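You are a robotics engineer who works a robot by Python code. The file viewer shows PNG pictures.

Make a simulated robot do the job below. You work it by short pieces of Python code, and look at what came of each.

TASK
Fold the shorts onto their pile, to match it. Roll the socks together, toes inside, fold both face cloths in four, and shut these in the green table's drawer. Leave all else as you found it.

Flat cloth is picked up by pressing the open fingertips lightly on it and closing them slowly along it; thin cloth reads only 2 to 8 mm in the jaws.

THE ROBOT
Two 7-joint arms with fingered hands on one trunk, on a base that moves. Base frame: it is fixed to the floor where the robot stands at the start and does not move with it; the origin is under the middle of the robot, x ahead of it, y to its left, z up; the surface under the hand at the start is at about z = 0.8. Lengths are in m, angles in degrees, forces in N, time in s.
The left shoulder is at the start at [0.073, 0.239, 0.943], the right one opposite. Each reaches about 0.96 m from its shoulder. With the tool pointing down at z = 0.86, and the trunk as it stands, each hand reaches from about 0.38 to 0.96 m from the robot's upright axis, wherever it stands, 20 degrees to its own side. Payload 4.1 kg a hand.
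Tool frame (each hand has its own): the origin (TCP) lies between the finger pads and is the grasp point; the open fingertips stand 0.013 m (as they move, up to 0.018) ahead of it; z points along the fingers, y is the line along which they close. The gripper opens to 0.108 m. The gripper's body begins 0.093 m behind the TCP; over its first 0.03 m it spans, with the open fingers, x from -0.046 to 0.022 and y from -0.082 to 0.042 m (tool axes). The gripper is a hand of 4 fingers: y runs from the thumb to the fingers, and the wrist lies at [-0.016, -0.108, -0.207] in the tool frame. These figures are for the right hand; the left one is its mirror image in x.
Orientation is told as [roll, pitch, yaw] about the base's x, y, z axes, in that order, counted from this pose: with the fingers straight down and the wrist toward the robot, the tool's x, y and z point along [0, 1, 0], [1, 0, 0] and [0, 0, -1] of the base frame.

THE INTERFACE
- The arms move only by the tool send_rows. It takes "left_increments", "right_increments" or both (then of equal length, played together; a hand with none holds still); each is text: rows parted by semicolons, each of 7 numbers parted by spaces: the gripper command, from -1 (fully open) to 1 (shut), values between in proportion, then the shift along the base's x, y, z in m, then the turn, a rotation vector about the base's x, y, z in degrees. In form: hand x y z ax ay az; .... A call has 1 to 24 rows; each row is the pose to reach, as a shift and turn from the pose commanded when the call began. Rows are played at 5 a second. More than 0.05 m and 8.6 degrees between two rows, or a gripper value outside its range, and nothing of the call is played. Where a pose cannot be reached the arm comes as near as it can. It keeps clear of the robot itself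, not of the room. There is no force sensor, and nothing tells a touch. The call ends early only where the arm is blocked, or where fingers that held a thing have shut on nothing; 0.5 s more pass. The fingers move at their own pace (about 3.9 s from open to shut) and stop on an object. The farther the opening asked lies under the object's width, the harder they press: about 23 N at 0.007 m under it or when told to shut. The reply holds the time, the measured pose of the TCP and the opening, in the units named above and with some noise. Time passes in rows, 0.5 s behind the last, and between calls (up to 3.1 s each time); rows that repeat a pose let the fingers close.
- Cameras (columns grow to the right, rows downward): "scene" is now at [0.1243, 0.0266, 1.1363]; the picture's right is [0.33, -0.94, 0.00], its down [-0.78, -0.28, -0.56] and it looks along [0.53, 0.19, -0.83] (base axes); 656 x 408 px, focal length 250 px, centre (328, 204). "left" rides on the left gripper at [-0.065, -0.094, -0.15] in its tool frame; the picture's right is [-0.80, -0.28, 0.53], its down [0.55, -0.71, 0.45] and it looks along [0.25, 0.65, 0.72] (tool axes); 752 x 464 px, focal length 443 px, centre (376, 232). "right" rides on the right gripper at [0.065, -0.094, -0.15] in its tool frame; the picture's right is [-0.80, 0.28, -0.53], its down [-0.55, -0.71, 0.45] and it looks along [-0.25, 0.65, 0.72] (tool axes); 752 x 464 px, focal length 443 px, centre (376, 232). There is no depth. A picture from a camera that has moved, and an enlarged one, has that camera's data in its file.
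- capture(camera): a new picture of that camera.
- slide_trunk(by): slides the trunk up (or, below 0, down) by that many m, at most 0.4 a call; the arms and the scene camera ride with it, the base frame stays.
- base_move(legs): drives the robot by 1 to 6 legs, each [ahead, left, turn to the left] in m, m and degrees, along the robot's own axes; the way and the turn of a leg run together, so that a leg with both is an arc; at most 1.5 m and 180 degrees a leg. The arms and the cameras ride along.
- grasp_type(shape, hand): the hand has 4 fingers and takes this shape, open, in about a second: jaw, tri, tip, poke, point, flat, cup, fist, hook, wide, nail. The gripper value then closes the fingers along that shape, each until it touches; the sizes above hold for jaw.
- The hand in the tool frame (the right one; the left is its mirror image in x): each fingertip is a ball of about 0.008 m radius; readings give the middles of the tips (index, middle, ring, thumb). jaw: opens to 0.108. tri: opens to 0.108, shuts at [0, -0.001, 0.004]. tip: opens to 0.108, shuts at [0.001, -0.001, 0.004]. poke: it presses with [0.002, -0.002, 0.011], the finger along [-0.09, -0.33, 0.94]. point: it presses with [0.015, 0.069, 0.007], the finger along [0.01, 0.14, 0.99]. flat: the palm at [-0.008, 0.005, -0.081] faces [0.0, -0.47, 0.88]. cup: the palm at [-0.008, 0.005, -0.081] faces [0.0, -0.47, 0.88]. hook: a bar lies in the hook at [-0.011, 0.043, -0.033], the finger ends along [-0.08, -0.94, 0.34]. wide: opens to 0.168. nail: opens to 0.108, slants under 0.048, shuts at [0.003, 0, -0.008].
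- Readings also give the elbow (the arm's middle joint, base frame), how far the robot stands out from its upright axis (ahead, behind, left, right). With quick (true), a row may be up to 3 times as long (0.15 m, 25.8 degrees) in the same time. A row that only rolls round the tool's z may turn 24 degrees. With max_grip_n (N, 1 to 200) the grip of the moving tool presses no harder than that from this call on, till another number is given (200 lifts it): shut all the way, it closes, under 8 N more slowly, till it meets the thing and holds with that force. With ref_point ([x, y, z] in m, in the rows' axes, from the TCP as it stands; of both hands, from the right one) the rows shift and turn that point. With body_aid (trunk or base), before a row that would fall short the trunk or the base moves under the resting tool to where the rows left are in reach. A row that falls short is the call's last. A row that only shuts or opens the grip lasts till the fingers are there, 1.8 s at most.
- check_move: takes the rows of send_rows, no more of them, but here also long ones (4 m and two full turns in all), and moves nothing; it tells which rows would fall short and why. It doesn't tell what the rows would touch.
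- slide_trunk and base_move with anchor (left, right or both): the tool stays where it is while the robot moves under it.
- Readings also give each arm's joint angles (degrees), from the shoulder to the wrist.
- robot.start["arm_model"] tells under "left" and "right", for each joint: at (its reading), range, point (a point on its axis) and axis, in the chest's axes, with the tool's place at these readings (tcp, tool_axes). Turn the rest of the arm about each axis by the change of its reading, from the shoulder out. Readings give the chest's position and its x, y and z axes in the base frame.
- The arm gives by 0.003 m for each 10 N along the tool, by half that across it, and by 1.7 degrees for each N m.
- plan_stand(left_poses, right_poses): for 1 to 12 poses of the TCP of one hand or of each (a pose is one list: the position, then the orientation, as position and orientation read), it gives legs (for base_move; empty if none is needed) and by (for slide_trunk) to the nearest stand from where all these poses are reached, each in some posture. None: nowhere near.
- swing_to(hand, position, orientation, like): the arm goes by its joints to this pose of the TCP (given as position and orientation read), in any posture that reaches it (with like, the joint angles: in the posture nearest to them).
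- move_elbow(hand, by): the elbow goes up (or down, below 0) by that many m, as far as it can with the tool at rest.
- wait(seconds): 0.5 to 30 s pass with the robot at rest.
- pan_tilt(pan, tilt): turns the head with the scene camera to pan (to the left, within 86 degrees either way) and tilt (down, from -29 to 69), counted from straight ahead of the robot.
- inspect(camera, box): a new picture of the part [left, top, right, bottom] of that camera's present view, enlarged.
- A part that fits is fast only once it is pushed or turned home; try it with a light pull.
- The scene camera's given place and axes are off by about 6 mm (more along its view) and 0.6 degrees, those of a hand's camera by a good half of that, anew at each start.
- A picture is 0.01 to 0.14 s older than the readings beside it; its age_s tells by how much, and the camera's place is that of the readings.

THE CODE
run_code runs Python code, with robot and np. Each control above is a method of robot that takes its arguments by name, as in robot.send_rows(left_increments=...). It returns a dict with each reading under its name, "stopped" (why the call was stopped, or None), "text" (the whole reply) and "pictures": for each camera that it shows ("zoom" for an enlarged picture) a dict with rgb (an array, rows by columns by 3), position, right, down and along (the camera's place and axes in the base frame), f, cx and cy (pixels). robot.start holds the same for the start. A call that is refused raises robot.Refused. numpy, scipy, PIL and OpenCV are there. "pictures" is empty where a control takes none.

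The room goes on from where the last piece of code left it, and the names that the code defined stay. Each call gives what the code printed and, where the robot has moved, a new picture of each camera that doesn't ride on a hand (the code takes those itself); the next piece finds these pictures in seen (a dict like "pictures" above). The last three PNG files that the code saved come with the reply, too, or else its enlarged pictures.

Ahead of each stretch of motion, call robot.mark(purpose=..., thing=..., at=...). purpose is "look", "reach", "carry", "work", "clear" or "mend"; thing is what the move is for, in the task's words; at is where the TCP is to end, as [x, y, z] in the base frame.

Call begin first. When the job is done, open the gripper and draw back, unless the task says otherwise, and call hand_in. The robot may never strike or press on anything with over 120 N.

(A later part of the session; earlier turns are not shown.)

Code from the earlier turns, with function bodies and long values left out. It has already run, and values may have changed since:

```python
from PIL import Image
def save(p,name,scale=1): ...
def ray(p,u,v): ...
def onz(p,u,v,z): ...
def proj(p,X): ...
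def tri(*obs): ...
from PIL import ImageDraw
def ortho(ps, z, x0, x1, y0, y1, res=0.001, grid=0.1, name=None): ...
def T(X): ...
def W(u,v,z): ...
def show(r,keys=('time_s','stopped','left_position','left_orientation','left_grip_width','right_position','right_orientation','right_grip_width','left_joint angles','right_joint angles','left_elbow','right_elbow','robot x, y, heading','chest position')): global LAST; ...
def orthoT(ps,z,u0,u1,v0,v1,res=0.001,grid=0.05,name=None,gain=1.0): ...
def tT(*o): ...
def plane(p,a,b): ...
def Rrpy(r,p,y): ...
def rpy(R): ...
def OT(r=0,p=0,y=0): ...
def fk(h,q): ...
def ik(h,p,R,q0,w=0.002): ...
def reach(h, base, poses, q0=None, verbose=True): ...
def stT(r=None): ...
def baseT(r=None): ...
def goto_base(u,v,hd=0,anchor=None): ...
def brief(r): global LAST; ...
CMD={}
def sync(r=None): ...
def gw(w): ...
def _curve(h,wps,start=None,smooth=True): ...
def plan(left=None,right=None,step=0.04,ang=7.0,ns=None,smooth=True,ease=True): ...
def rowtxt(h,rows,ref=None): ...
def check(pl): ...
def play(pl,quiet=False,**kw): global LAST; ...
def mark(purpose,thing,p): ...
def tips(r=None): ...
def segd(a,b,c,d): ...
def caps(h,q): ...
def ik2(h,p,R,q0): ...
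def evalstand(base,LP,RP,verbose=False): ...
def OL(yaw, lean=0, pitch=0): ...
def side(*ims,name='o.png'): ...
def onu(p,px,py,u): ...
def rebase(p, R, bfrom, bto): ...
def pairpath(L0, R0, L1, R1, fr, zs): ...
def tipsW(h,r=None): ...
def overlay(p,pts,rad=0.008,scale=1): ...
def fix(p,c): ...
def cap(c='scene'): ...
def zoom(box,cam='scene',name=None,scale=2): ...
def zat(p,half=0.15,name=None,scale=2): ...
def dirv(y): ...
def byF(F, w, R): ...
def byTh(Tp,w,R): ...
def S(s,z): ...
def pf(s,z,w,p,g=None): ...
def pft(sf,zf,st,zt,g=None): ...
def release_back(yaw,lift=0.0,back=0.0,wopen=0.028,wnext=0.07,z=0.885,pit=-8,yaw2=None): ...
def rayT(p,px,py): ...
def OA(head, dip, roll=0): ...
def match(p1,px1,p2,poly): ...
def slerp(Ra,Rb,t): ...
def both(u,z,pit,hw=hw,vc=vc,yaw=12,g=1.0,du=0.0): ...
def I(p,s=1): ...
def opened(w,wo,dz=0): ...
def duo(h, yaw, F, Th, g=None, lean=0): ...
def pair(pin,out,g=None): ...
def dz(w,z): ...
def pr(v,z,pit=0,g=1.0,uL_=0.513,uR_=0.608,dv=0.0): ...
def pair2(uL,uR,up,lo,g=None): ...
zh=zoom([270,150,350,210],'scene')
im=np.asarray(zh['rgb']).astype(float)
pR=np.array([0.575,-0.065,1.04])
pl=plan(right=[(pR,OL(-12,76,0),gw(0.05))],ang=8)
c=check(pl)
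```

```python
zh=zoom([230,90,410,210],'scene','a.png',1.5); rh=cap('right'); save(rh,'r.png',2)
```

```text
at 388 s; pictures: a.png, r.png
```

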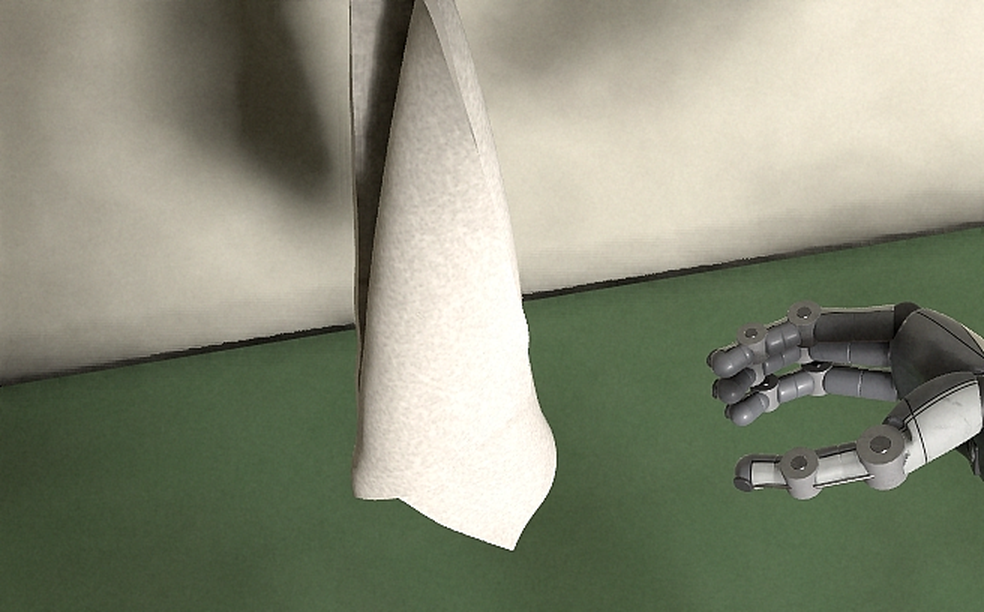

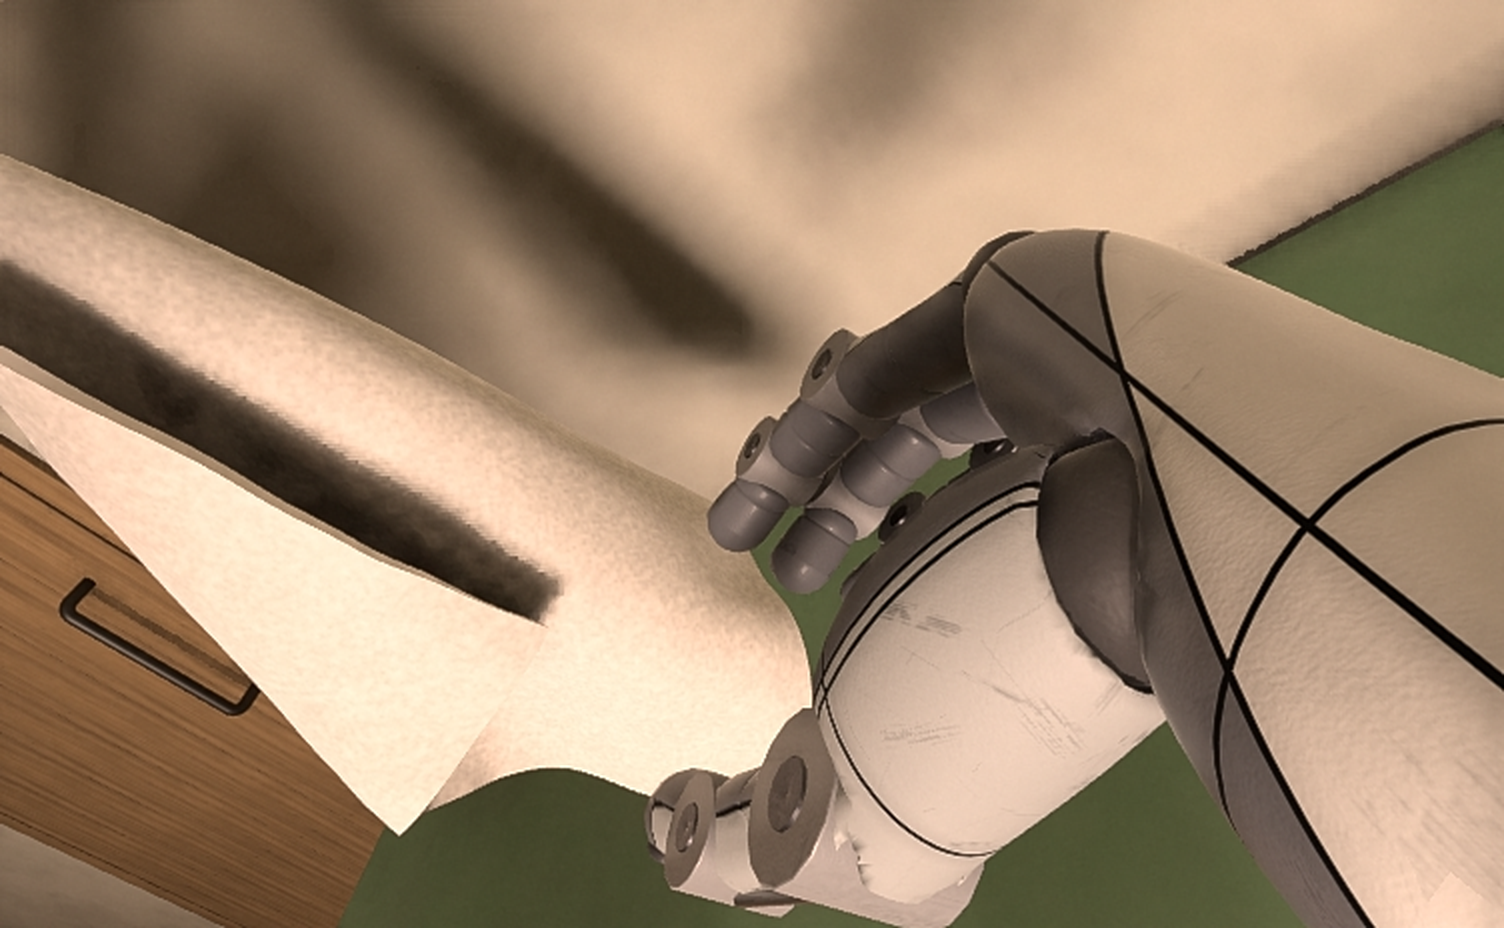

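```python
zh=zoom([280,125,380,205],'scene'); rh=cap('right')
im=np.asarray(zh['rgb']).astype(float); from scipy.ndimage import gaussian_filter as gf
g=gf(im[...,2],1.2); E_=Image.fromarray((np.clip((g-190)/60,0,1)*255).astype(np.uint8)).convert('RGB').resize((1312,816),Image.LANCZOS)
d=ImageDraw.Draw(E_)
for px,col in [((547,626),(255,0,0)),((400,835),(0,160,255)),((400,563),(0,255,0)),((200,455),(255,0,255))]:
    o,dd=ray(rh,px[0]/2,px[1]/2)
    pts=[tuple(proj(zh,o+dd*t)*2) for t in np.linspace(0.2,0.42,12)]; d.line(pts,fill=col)
    for t,q in zip(np.linspace(0.2,0.42,12),pts): d.text(q,'%.2f'%t,fill=col)
E_.save('a.png')
```

```text
at 388 s; pictures: a.png
```

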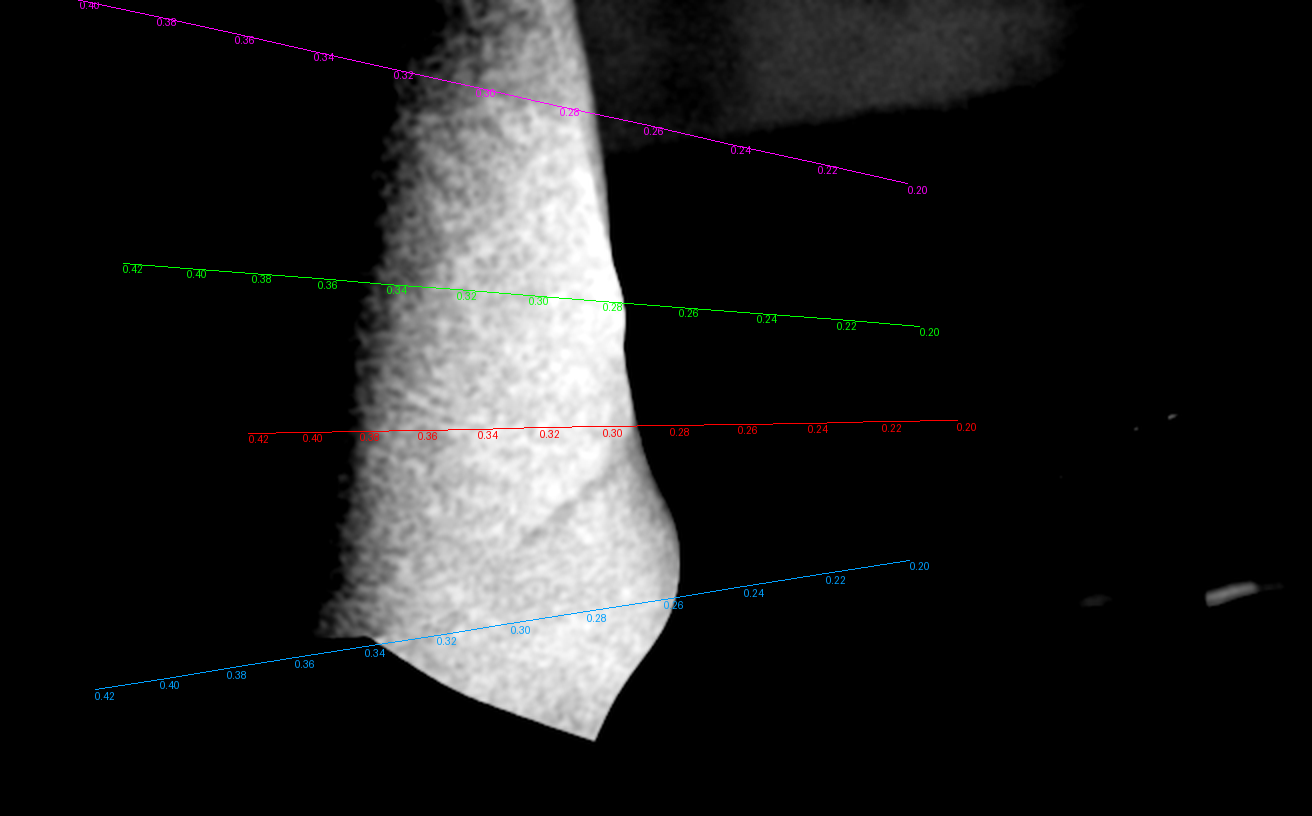

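```python
for nm,px,t in [('B',(547,626),0.293),('edge',(400,563),0.274),('edge hi',(200,455),0.276),('fold',(400,835),0.348)]:
    o,dd=rayT(rh,px[0]/2,px[1]/2); print(nm,np.round(o+dd*t,4))
print(tT((zh,596/2,740/2),(rh,900/2,860/2)))
o,dd=rayT(zh,680/2,570/2); print([np.round(o+dd*t,3) for t in (0.7,0.75,0.8)])
rz=zoom([150,230,400,400],'right'); im=np.asarray(rz['rgb']).astype(float); Image.fromarray((np.clip((im-60)/195,0,1)**1.8*255).astype(np.uint8)).resize((1128,696),Image.LANCZOS).save('r.png')
```

```text
B [0.6333 0.0356 1.0316]
edge [0.6222 0.0388 1.0811]
edge hi [0.6213 0.0502 1.138 ]
fold [0.5949 0.12   1.0106]
(array([0.6553, 0.0321, 0.8583]), [array([11.6, 27.6]), array([-11.7, -22. ])])
[array([0.633, 0.021, 0.976]), array([0.667, 0.01 , 0.941]), array([0.701, 0.   , 0.906])]
at 388 s; pictures: r.png
```

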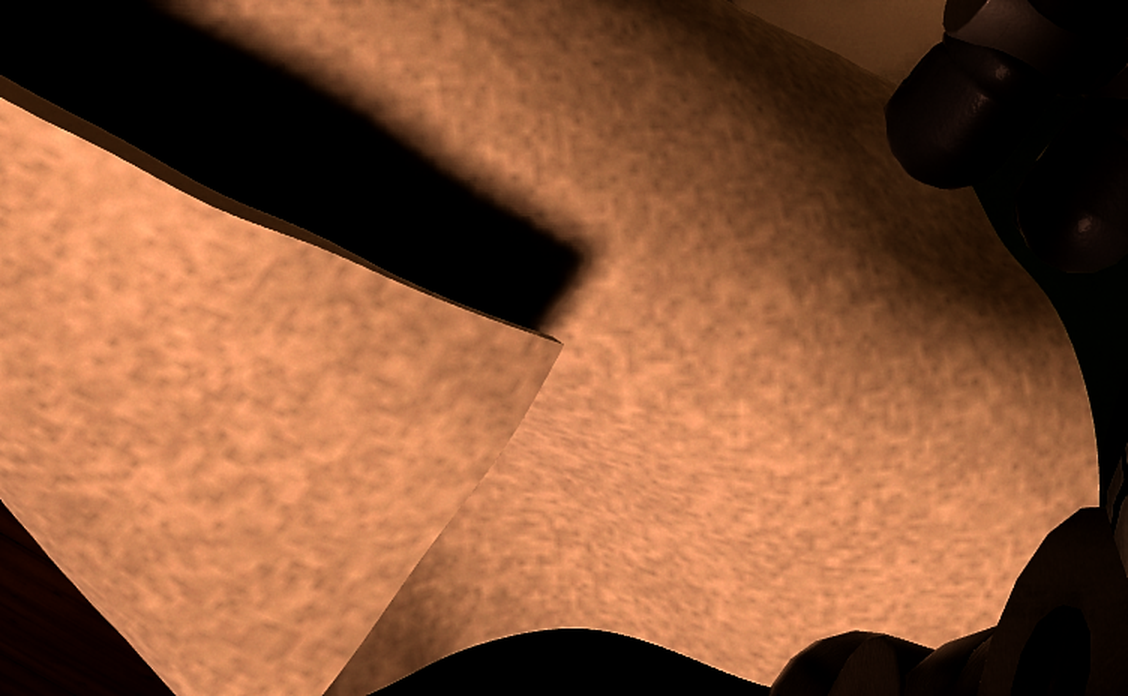

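```python
RG=OA(100,5); wG=0.038
pl=plan(right=[(byF((0.665,-0.012,1.052),wG,RG),RG,gw(wG)),(byF((0.653,0.02,1.053),wG,RG),RG,gw(wG))],ns=[0,2],step=0.03)
c=check(pl); print(c['text'][:60])
if 'every row' in c['text']:
    mark('reach','white face cloth',(0.613,0.055,1.054))
    r=play(pl)
    zh=zoom([280,125,380,205],'scene','a.png',1.5); rh=cap('right'); save(rh,'r.png',2)
```

```text
check (6 rows): every row is in reach
right fingertips at the last pose, as now bent (base frame): [[0.641, -0.152, 1.062], [0.641, -0.154, 1.043], [0.641, -0.159, 1.026], [0.576, -0.148, 1.05]]
every row is in reach
right fingertips at the last pose, as 
t 389.8 stopped None base [  0.032   0.2   -15.2  ] chest z 1.2705
  left [0.6605 0.0808 1.2707] [  0.  -11.8 -25.1] w 0.0019 q [ 81.  45. -50. 121.  52. -97.  73.] elb [0.55 0.47 1.3 ]
  right [0.6271 0.0126 1.0539] [85.   0.  10.1] w 0.0387 q [ 43.  45. -43.  94. 136. -35.  14.] elb [ 0.24 -0.33  1.1 ]
  err {'right': array([-0.    ,  0.0012,  0.0006])}
at 390 s; pictures: scene, a.png, r.png
```

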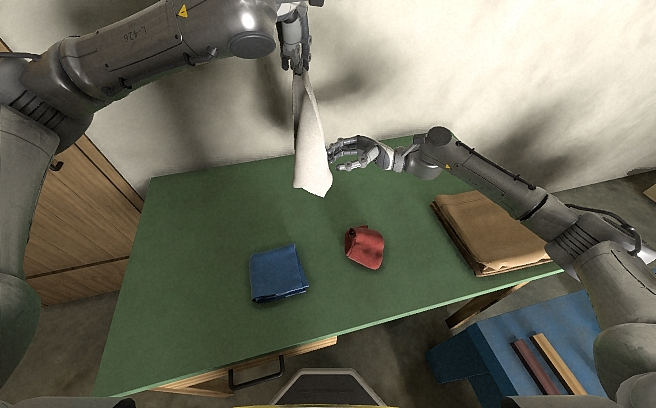

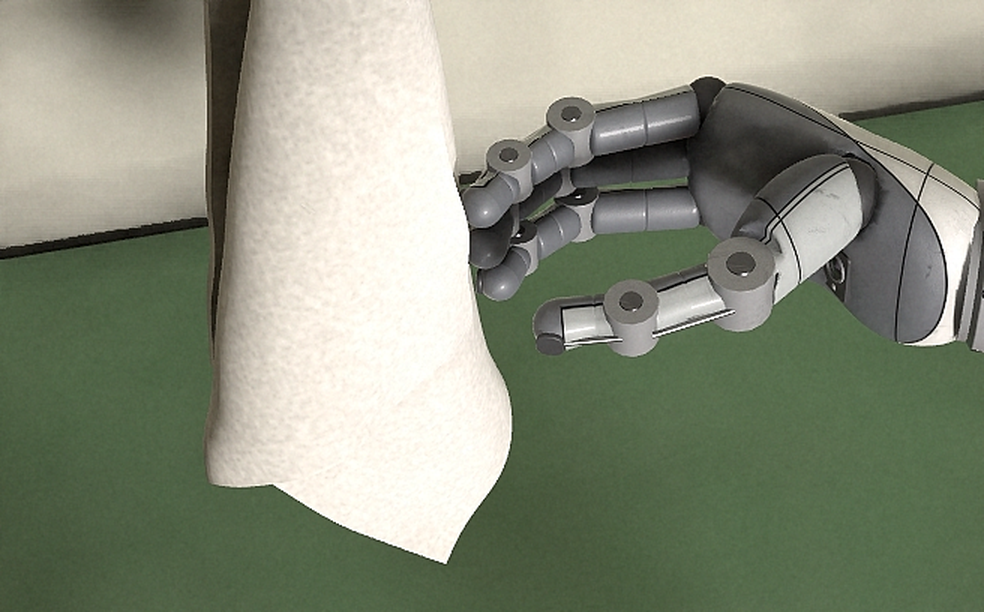

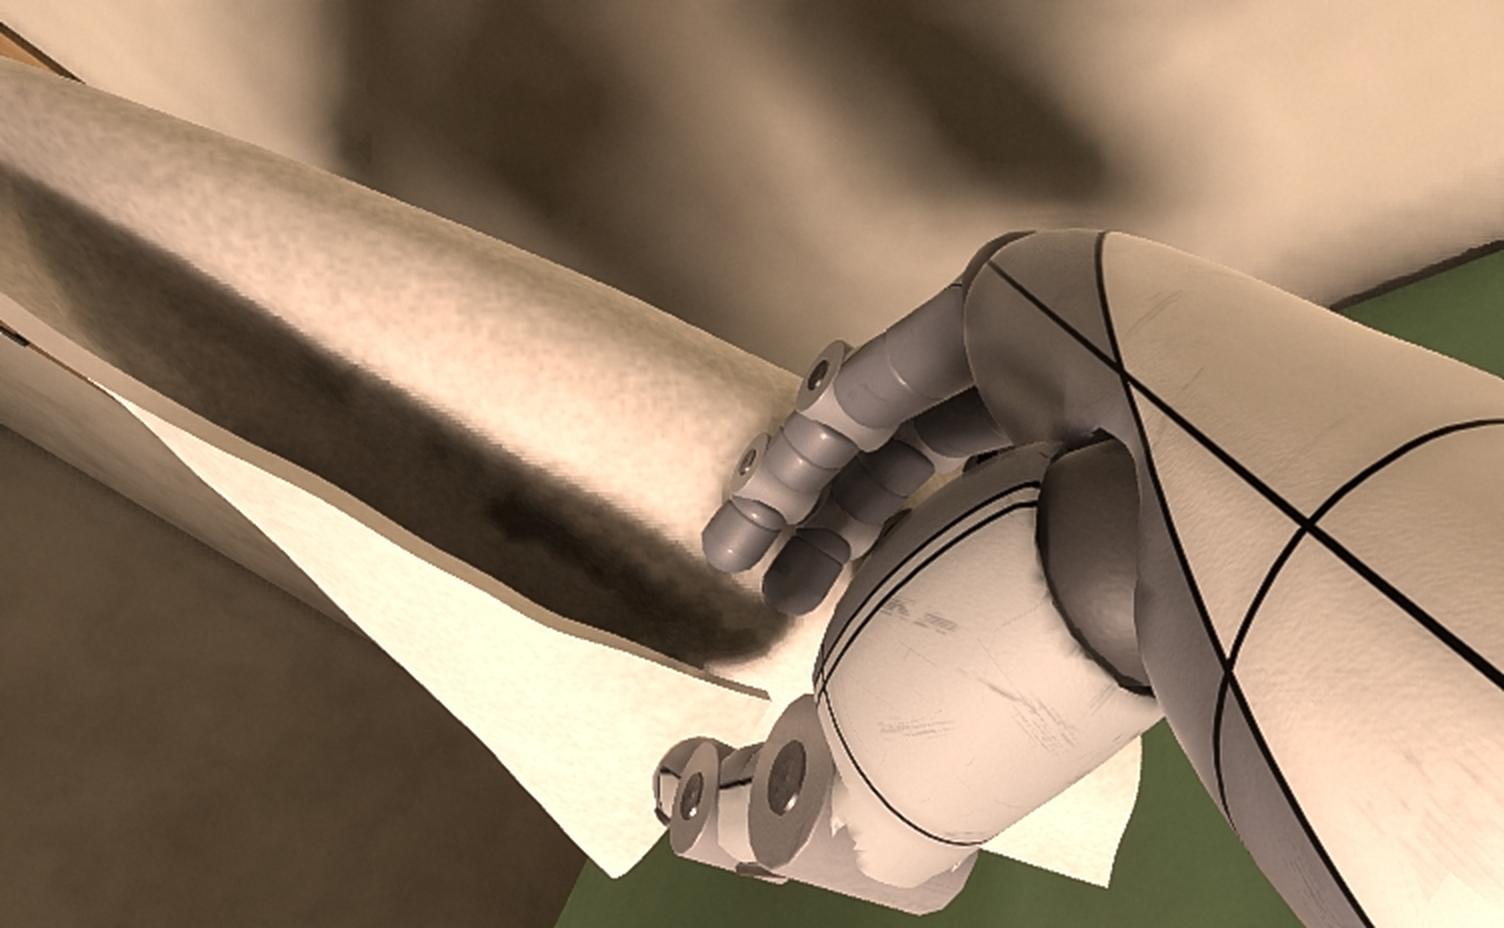

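```python
print(proj(rh,W(0.6333,0.0356,1.0316))*2, proj(rh,W(0.6222,0.0388,1.0811))*2)
print(tT((rz,563/1.5,344/1.5),(rh,770/2,698/2)))
print(tT((rz,315/1.5,244/1.5),(rh,550/2,625/2)))
```

```text
[768.868  688.0224] [574.3345 620.2197]
(array([0.6298, 0.0314, 1.0327]), [array([0.3, 0.1]), array([-0.1, -0. ])])
(array([0.6143, 0.0272, 1.0818]), [array([-26. , -18.7]), array([12.2,  9.4])])
at 390 s; pictures: none, as the robot has not moved
```

```python
pG=np.array([0.614,0.055,1.054])
pl=plan(right=[(byF((0.646,0.037,1.054),wG,RG),RG,gw(0.036)),(byF((0.633,0.058,1.054),0.03,RG),RG,gw(0.028)),(pG,RG,gw(0.006)),(pG,RG,1.0)],ns=[2,2,4,1])
r=play(pl,max_grip_n=200)
zh=zoom([280,125,380,205],'scene','a.png',1.5); rh=cap('right'); save(rh,'r.png',1.5); tips()
```

```text
t 393.0 stopped None base [  0.032   0.201 -15.2  ] chest z 1.2703
  left [0.6606 0.0807 1.2705] [  0.  -11.8 -25.1] w 0.0019 q [ 81.  45. -50. 121.  52. -97.  73.] elb [0.56 0.47 1.3 ]
  right [0.614  0.0562 1.0549] [85.  -0.1 10.1] w 0.0059 q [ 45.  46. -48. 100. 134. -26.  17.] elb [ 0.24 -0.33  1.1 ]
  err {'right': array([0.    , 0.0012, 0.0009])}
left tool [[-0.0103, 0.0089, 0.0045], [0.0113, 0.0067, 0.0033], [0.0271, 0.003, 0.0], [-0.0015, -0.0038, 0.0014]] 
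   z [1.2599 1.2606 1.2631 1.2604]
right tool [[0.0089, 0.0093, 0.0038], [-0.0097, 0.0089, 0.0033], [-0.0273, 0.0056, -0.0002], [0.002, -0.0049, 0.0008]] 
   z [1.0555 1.037  1.0197 1.0488]
at 393 s; pictures: scene, a.png, r.png
```

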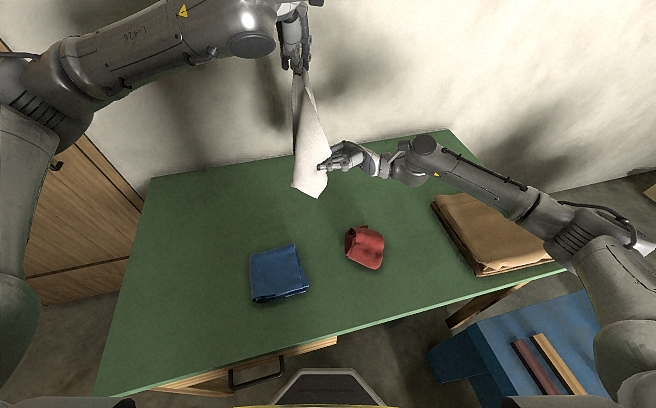

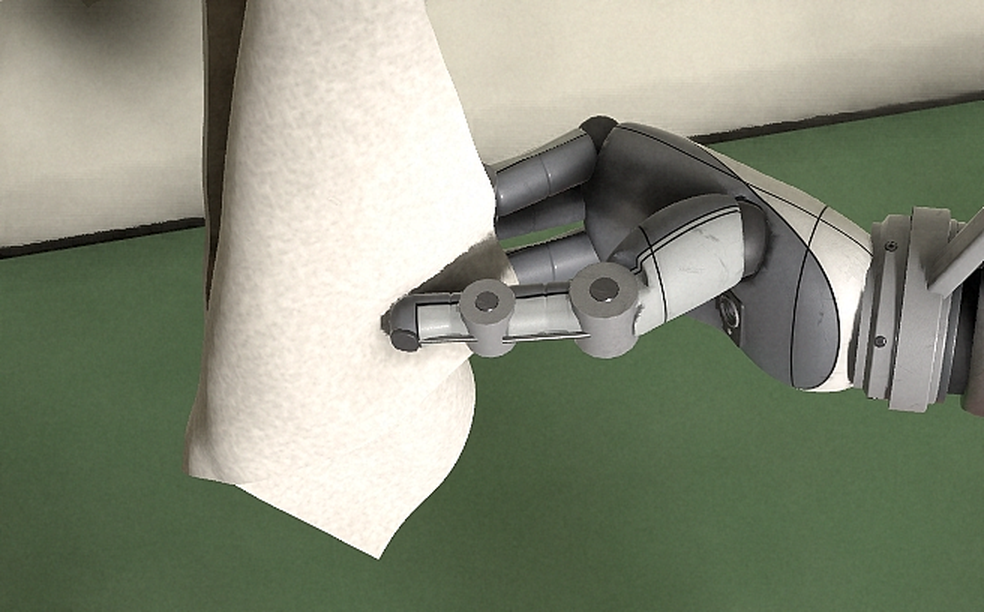

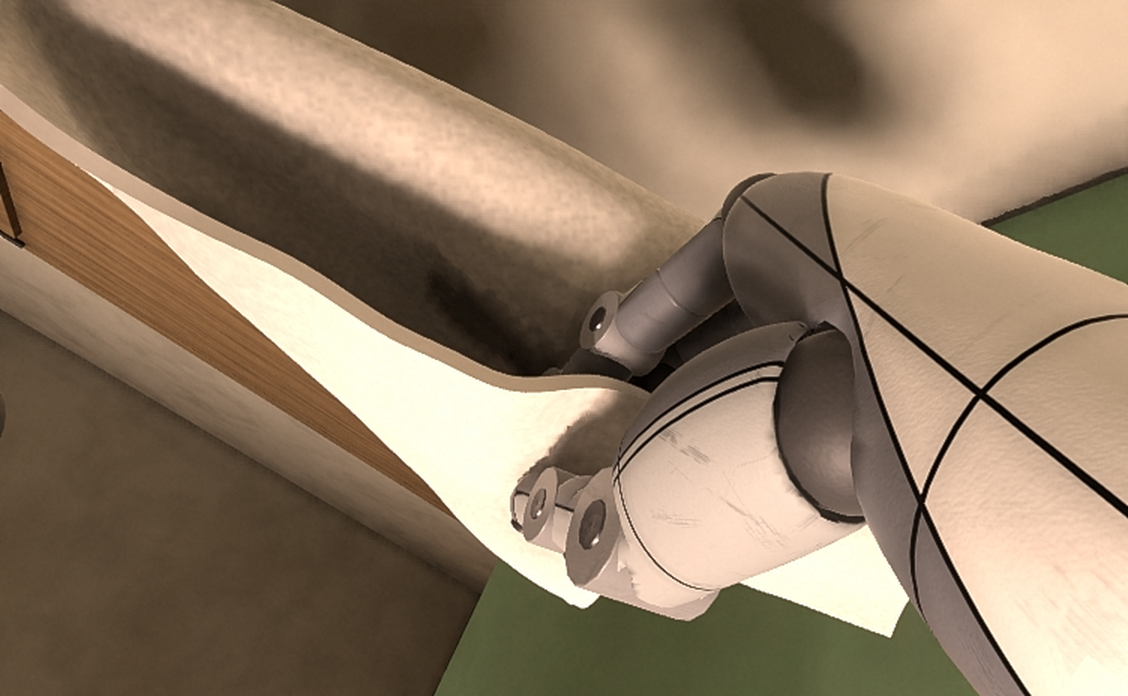

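```python
b=baseT(); hd=b[2]; f_=dirv(hd); l_=dirv(hd+90); c0=np.array([b[0],b[1],0])+f_*0.59+l_*(-0.05)+[0,0,1.15]
L0,RL0=CMD['left']; R0,RR0=CMD['right']
L1=c0+l_*0.111; R1=c0-l_*0.111; RL1=OL(hd-12,0,-8); RR1=OL(hd+12,0,-8)
d0=R0-L0; d1=R1-L1; Ls=[];Rs=[]
for t in (0.25,0.5,0.75,1):
    Lp=L0+(L1-L0)*t; d=d0/np.linalg.norm(d0)*(1-t)+d1/np.linalg.norm(d1)*t; d=d/np.linalg.norm(d)*(0.222 if t==1 else 0.212)
    Ls.append((Lp,slerp(RL0,RL1,t),1.0)); Rs.append((Lp+d,slerp(RR0,RR1,t),1.0))
pl=plan(left=Ls,right=Rs,ang=7)
c=check(pl); print(c['text'][:200])
print([float(evalstand((b[0],b[1],hd,1.27),[a_[:2]],[b_[:2]])[1]) for a_,b_ in list(zip(pl['left'],pl['right']))])
if 'every row' in c['text']:
    mark('work','white face cloth',R1)
    r=play(pl)
    if not r['bad']:
        mark('carry','white face cloth',(0.53,0.39,1.15))
        r=goto_base(-0.06,0.55,0); brief(r); sync()
```

```text
check (13 rows): every row is in reach
left fingertips at the last pose, as now bent (base frame): [[0.623, -0.077, 1.148], [0.636, -0.059, 1.149], [0.644, -0.044, 1.151], [0.619, -0.061, 1.149]]
right fingertips at the last pose, as now bent (base frame): [[0.522, -0.245, 1.147], [0.513, -0.264, 1.147], [0.502, -0.278, 1.15], [0.508, -0.249, 1.148]]
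every row is in reach
left fingertips at the last pose, as now bent (base frame): [[0.623, -0.077, 1.148], [0.636, -0.059, 1.149], [0.644, -0.044, 1.151], [0.619, -0.061, 1.149]]
right fingertips at t
[0.147, 0.144, 0.142, 0.142, 0.142, 0.142, 0.142, 0.141, 0.141, 0.132, 0.119, 0.106, 0.092]
t 400.3 stopped None base [  0.032   0.201 -15.2  ] chest z 1.2707
  left [0.6175 0.1054 1.1503] [  0.2  -7.6 -27.1] w 0.0019 q [ 69.  46. -56. 132.  44. -95.  77.] elb [0.54 0.5  1.23]
  right [ 0.5592 -0.1087  1.1507] [ 0.2 -8.2 -3.4] w 0.0 q [ 60.  61. -48. 137.  47. -87.  70.] elb [ 0.24 -0.38  1.23]
  err {'left': array([0.0003, 0.0007, 0.0003]), 'right': array([0.0002, 0.0009, 0.0007])}
t 403.3 stopped None base [-0.063  0.545 -0.4  ] chest z 1.2707
  left [0.5312 0.6019 1.1508] [  0.1  -7.9 -12.4] w 0.0015 q [ 69.  46. -56. 132.  44. -95.  77.] elb [0.36 0.97 1.23]
  right [0.5295 0.3811 1.1508] [-0.  -8.  11.4] w 0.0 q [ 60.  61. -48. 137.  48. -87.  70.] elb [0.29 0.03 1.23]
at 403 s; pictures: scene
```

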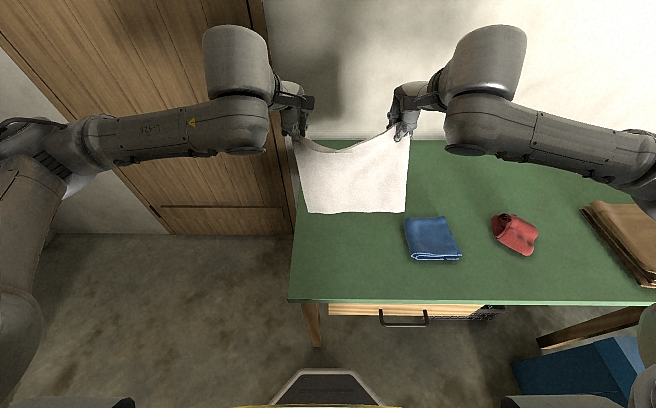

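```python
zh=zoom([262,105,442,225],'scene','a.png',2); lh=cap('left'); rh=cap('right'); side(I(lh),I(rh))
```

```text
at 407 s; pictures: a.png, o.png
```

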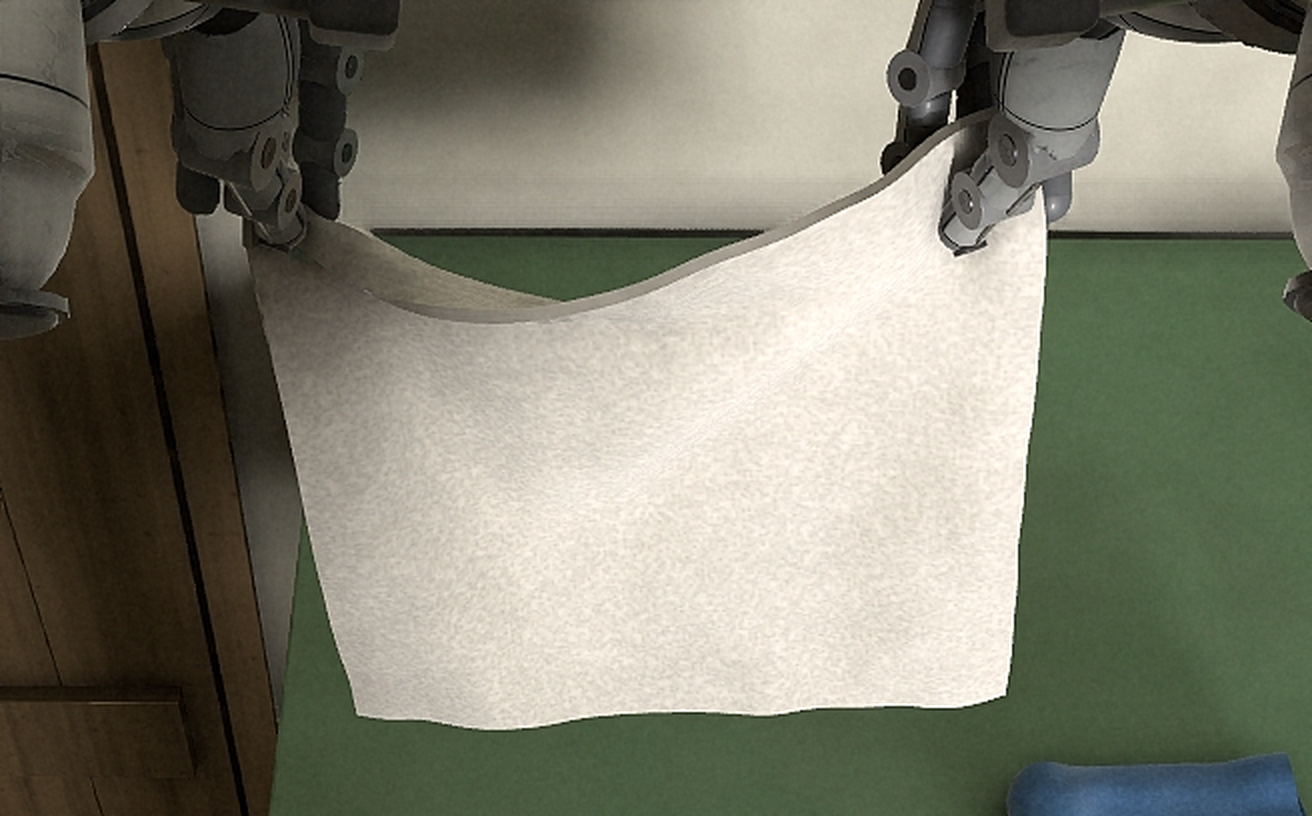

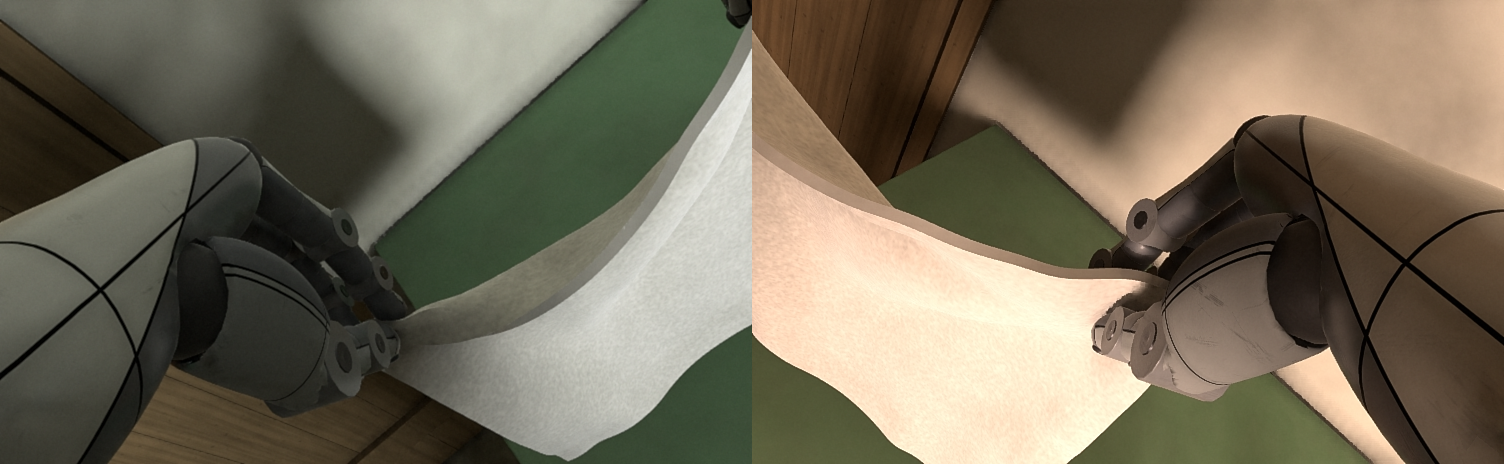

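```python
for px in [(357,715),(1005,695),(247,245),(1046,245)]:
    o,d=rayT(zh,px[0]/2,px[1]/2); print([np.round(o+d*(u-o[0])/d[0],3) for u in (0.53,0.55)])
k=dict(hw=0.117,vc=0.507)
Wp=[both(0.475,1.10,-8,hw=0.115,vc=0.504),both(0.488,1.072,-6,**k),both(0.535,1.027,-3,**k),both(0.588,0.967,0,**k),both(0.622,0.917,0,**k)]
pl=plan(left=[w[0] for w in Wp],right=[w[1] for w in Wp],step=0.022,ns=[5,2,0,0,0])
c=check(pl); print(c['text'][:160])
if 'every row' in c['text']:
    mark('work','white face cloth',Wp[-1][1][0])
    r=play(pl)
    zh=zat((0.53,0.50,0.83),0.15,'a.png',2); lh=cap('left'); rh=cap('right'); side(I(lh),I(rh))
```

```text
[array([0.53 , 0.596, 0.893]), array([0.55 , 0.598, 0.868])]
[array([0.53 , 0.318, 0.905]), array([0.55 , 0.308, 0.881])]
[array([0.53 , 0.617, 1.138]), array([0.55 , 0.62 , 1.123])]
[array([0.53 , 0.359, 1.137]), array([0.55 , 0.351, 1.123])]
check (17 rows): every row is in reach
left fingertips at the last pose, as now bent (base frame): [[0.767, 0.424, 0.913], [0.776, 0.444, 0.914], [0.78, 0.46, 0.917], [0.76, 0.438, 0.916]]
right fingertips at the last pose, as now bent (base frame): [[0.708, 0.227, 0.913], [0.709, 0.202, 0.913], [0.701, 0.185, 0.917], [0.699, 0.214, 0.915]]
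every row is in reach
left fingertips at the last pose, as now bent (base frame): [[0.767, 0.424, 0.913], [0.776, 0.444, 0.914], [0.78, 0.46, 0.917], [0.76, 0.4
t 410.6 stopped None base [-0.063  0.545 -0.4  ] chest z 1.2707
  left [0.6215 0.6241 0.917 ] [  0.1   0.  -11.9] w 0.0015 q [ 55.  39. -68. 103.  31. -70.  67.] elb [0.33 0.95 1.12]
  right [0.6217 0.3905 0.9164] [ 0.  -0.1 12.2] w 0.0 q [ 39.  36. -44. 104.  28. -76.  45.] elb [0.27 0.13 1.04]
  err {'left': array([-0.0005,  0.0001,  0.    ]), 'right': array([-0.0003,  0.0005, -0.0006])}
at 411 s; pictures: scene, a.png, o.png
```

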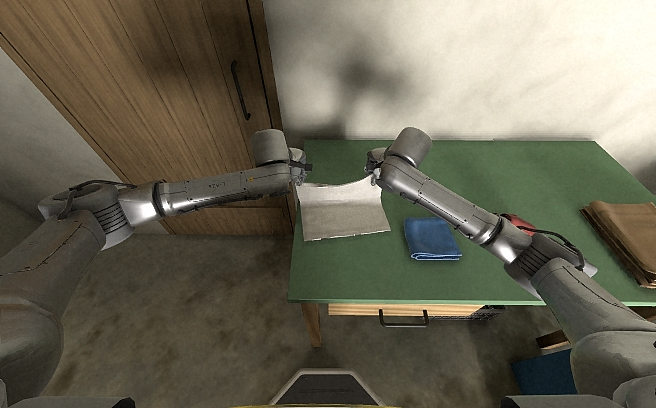

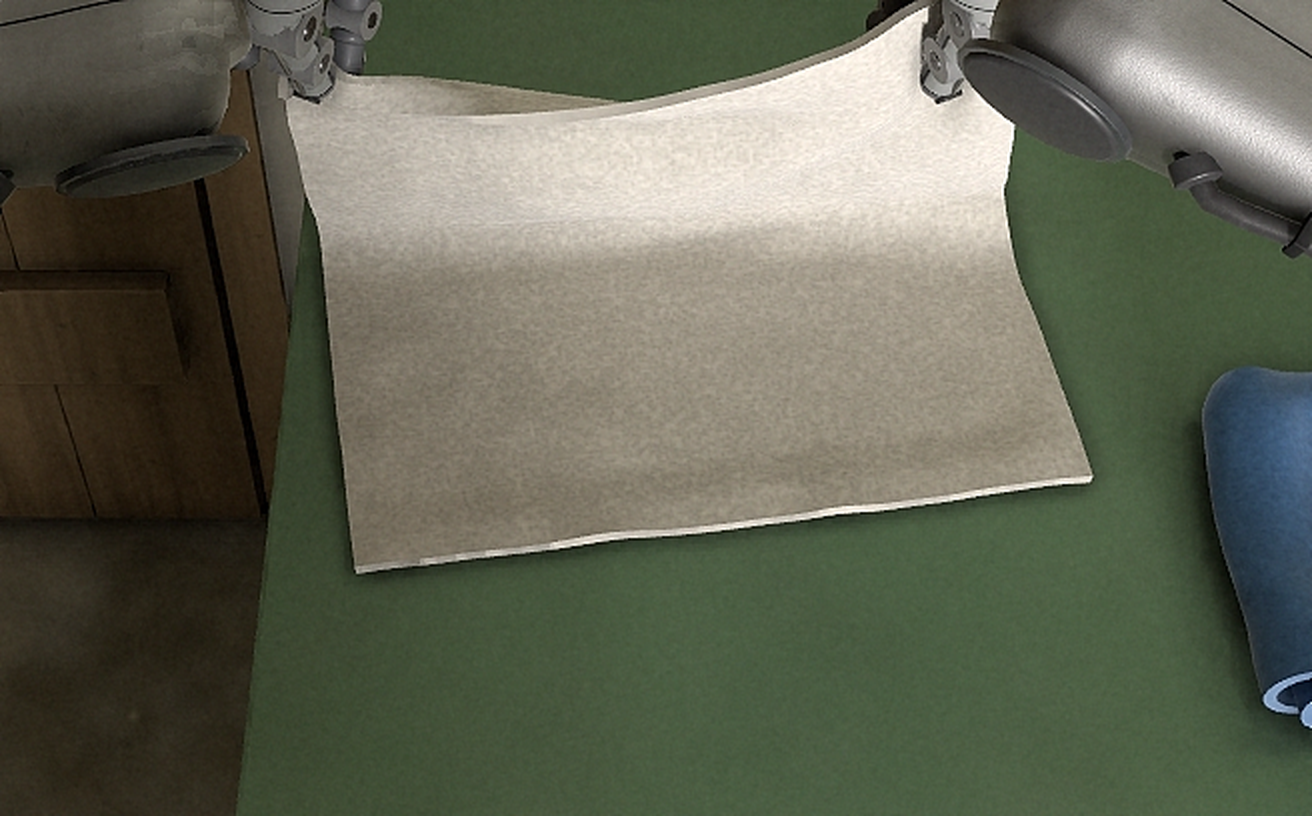

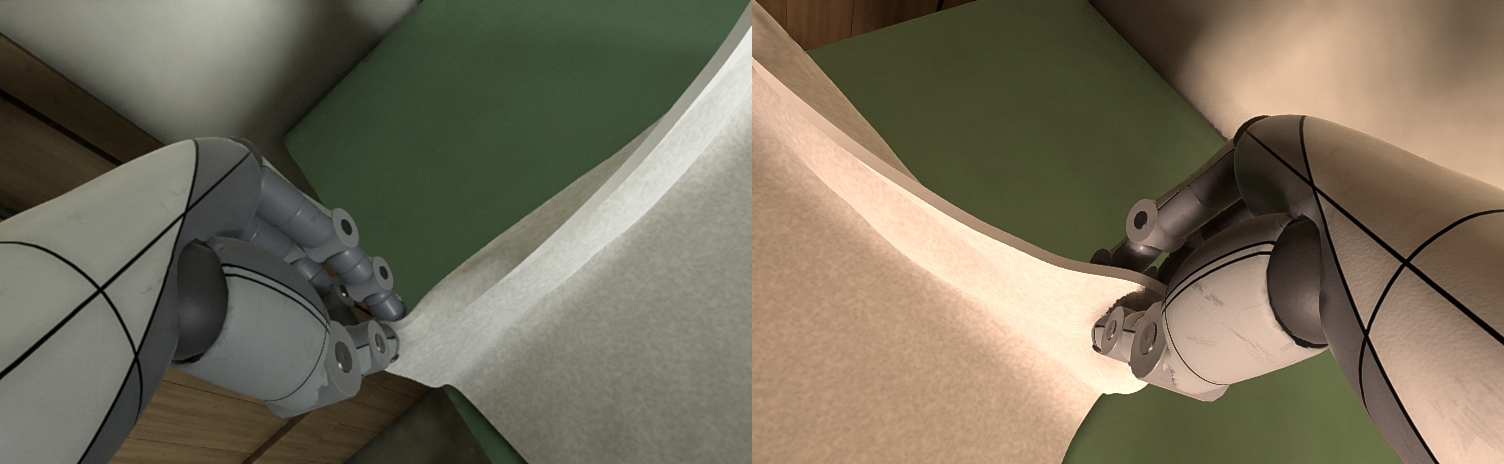

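```python
Dc=T(onz(zh,356/2,567/2,0.805)); Cc=T(onz(zh,1091/2,476/2,0.805)); e_=(Cc-Dc)/np.linalg.norm(Cc-Dc); a_=np.array([-e_[1],e_[0],0]); print(Dc,Cc,np.linalg.norm(Cc-Dc),a_)
print(T(onz(zh,323/2,260/2,0.807)),T(onz(zh,1020/2,280/2,0.807)))
tl=Dc+a_*0.021+e_*0.014; tr=Cc+a_*0.044-e_*0.027; print(tl,tr,np.linalg.norm(tl-tr))
z1=zat((0.62,0.625,0.915),0.04,None); l1=zoom([300,270,500,400],'left'); side(I(z1),I(l1),name='a.png')
```

```text
[0.4796 0.6107 0.805 ] [0.5182 0.337  0.805 ] 0.27632575509674634 [0.9902 0.1399 0.    ]
[0.6226 0.6317 0.807 ] [0.6113 0.3505 0.807 ]
[0.5023 0.5997 0.805 ] [0.558  0.3699 0.805 ] 0.23644705752420325
at 411 s; pictures: a.png
```

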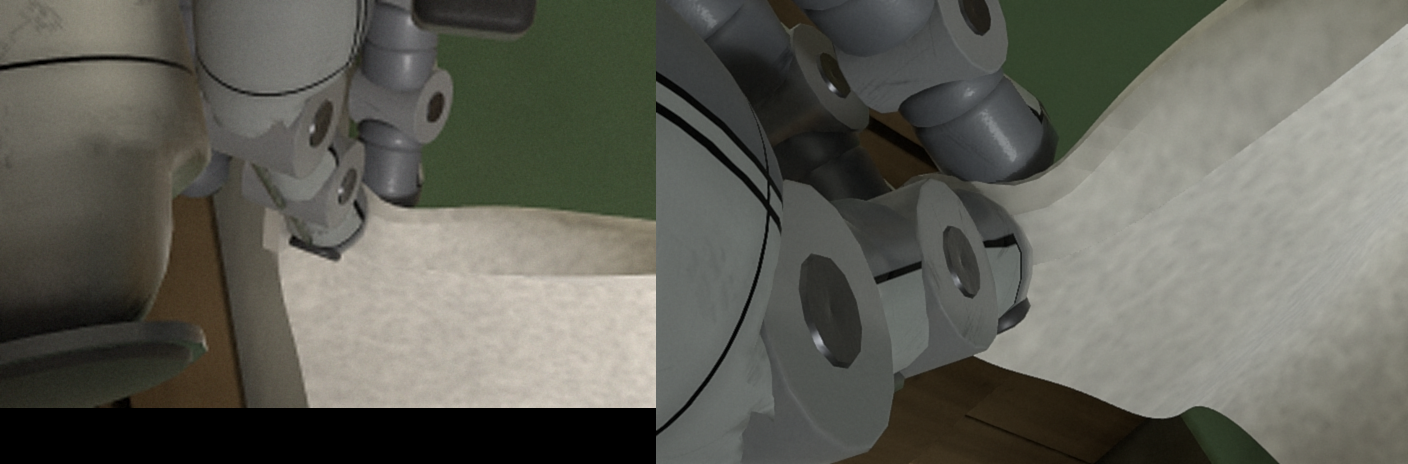

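```python
def arcs(p0,t,zs,fr): 
    return [np.r_[p0[:2]+(t[:2]-p0[:2])*f,z] for f,z in zip(fr,zs)]
La=arcs(CMD['left'][0],tl,[0.908,0.882,0.85,0.828],[0.38,0.70,0.92,1]); Ra=arcs(CMD['right'][0],tr+[0,0.002,0],[0.895,0.872,0.846,0.828],[0.25,0.62,0.9,1])
pits=[0,-4,-8,-12]; ys=[2,5,7,8]
pl=plan(left=[(p,OL(-10+y,0,-2),1.0) for p,y in zip(La,ys)],right=[(p,OL(10+y,0,q),1.0) for p,y,q in zip(Ra,ys,pits)],step=0.02)
print([round(float(np.linalg.norm(a[0]-b[0])),3) for a,b in zip(pl['left'],pl['right'])])
c=check(pl); print(c['text'][:60])
if 'every row' in c['text']:
    mark('work','white face cloth',Ra[-1])
    r=play(pl)
    zh=zat((0.56,0.48,0.81),0.11,'a.png',2); lh=cap('left'); rh=cap('right'); side(I(lh),I(rh))
```

```text
[0.232, 0.232, 0.232, 0.232, 0.232, 0.233, 0.234, 0.234, 0.235]
check (9 rows): every row is in reach
left fingertips at the last pose, as now bent (base frame): [[0.648, 0.433, 0.824], [0.653, 0.454, 0.825], [0.654, 0.471, 0.828], [0.638, 0.445, 0.827]]
right fingertips at the last pose, as now bent (base frame): [[0.641, 0.227, 0.825], [0.644, 0.202, 0.825], [0.637, 0.185, 0.828], [0.632, 0.213, 0.825]]
every row is in reach
left fingertips at the last pose, as n
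t 413.5 stopped None base [-0.063  0.545 -0.4  ] chest z 1.2705
  left [0.502  0.6    0.8282] [-0.1 -2.  -2.1] w 0.0015 q [ 41.  34. -75. 112.   8. -82.  86.] elb [0.28 0.94 1.04]
  right [0.5573 0.3726 0.8281] [  0.  -11.9  18. ] w 0.0 q [ 20.  38. -46. 109.   8. -54.  45.] elb [0.16 0.09 0.98]
  err {'left': array([-0.0004,  0.0003,  0.0002]), 'right': array([-0.0007,  0.0006,  0.0001])}
at 414 s; pictures: scene, a.png, o.png
```

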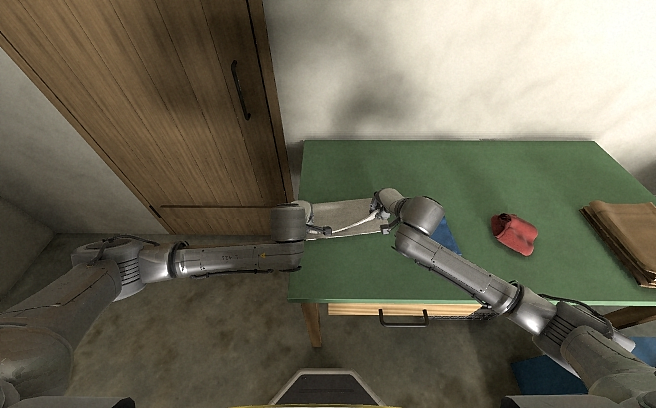

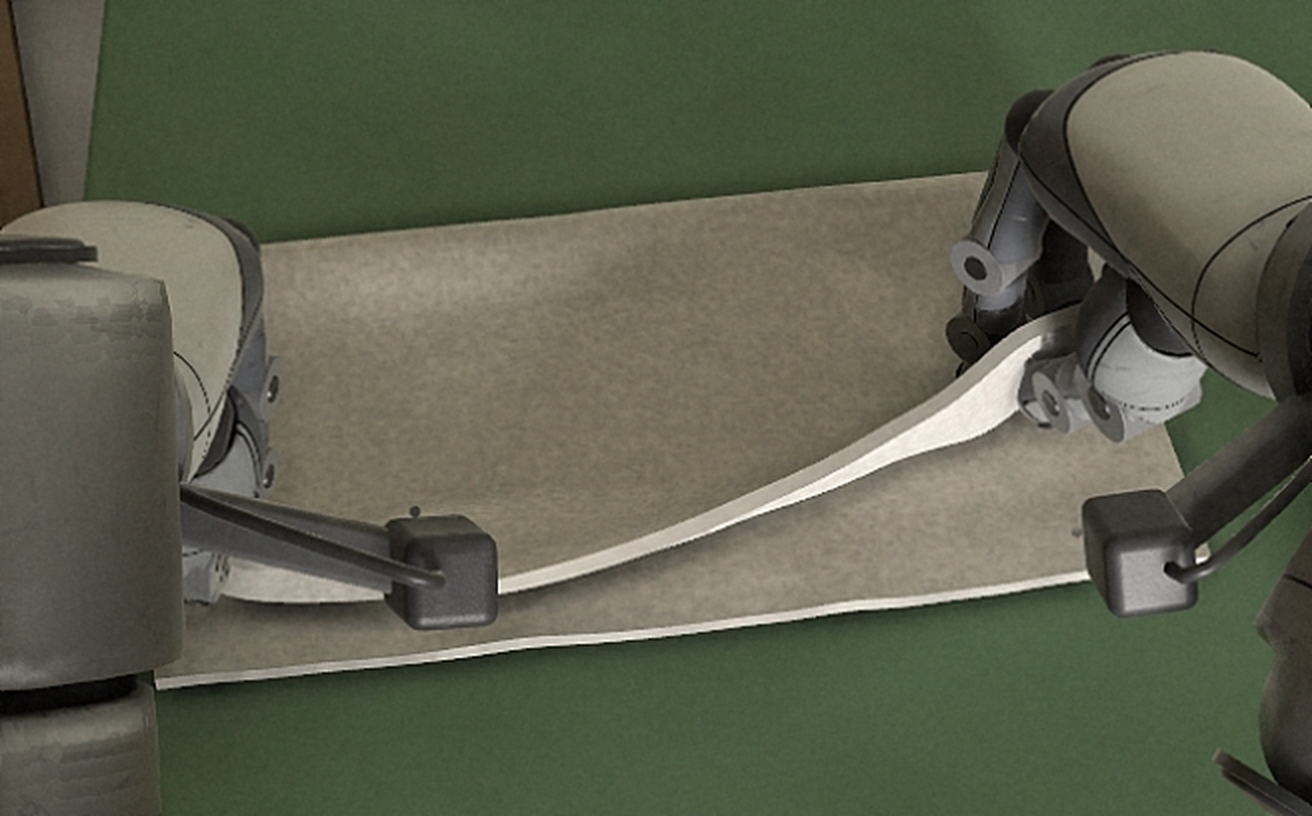

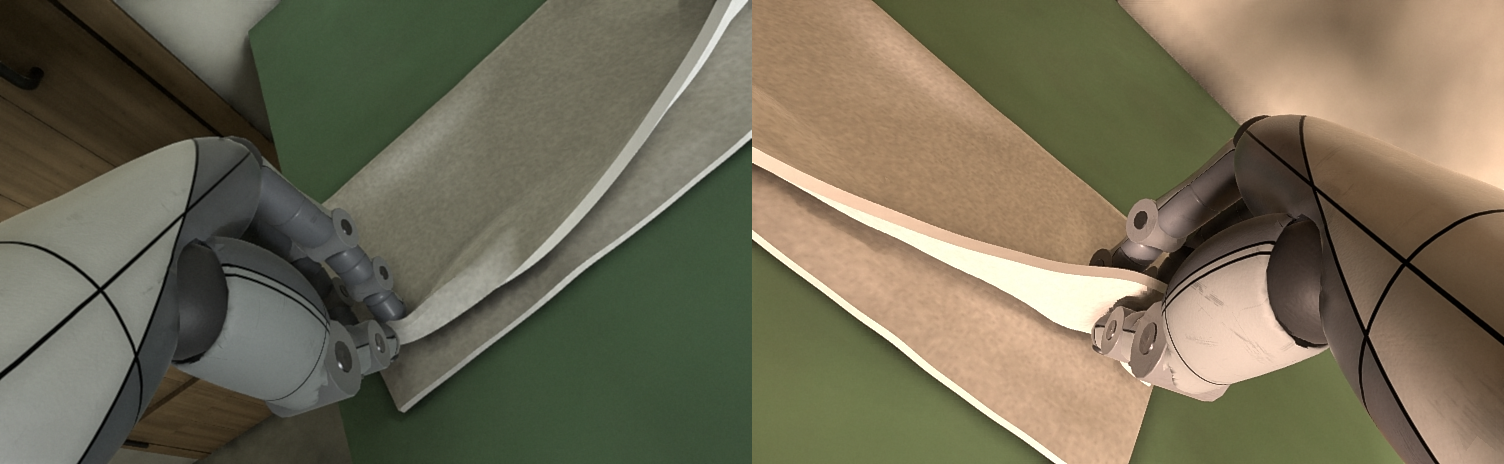

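```python
def ab(px,z): 
    X=T(onz(zh,px[0]/2,px[1]/2,z))-Dc; return np.round([X@a_,X@e_],4)
for nm,px,z in [('bot L',(158,681),0.805),('bot mid',(640,631),0.805),('bot R',(1085,573),0.805),('fold L',(262,243),0.812),('fold mid',(620,210),0.812),('fold R',(980,172),0.812),('top edge L',(300,601),0.815),('top edge',(520,584),0.815)]: print(nm,ab(px,z))
```

```text
bot L [ 0.0019 -0.0005]
bot mid [-0.001   0.1239]
bot R [-0.0001  0.2425]
fold L [0.1367 0.041 ]
fold mid [0.1343 0.1433]
fold R [0.1336 0.2485]
top edge L [0.0142 0.0377]
top edge [0.0113 0.0943]
at 414 s; pictures: none, as the robot has not moved
```

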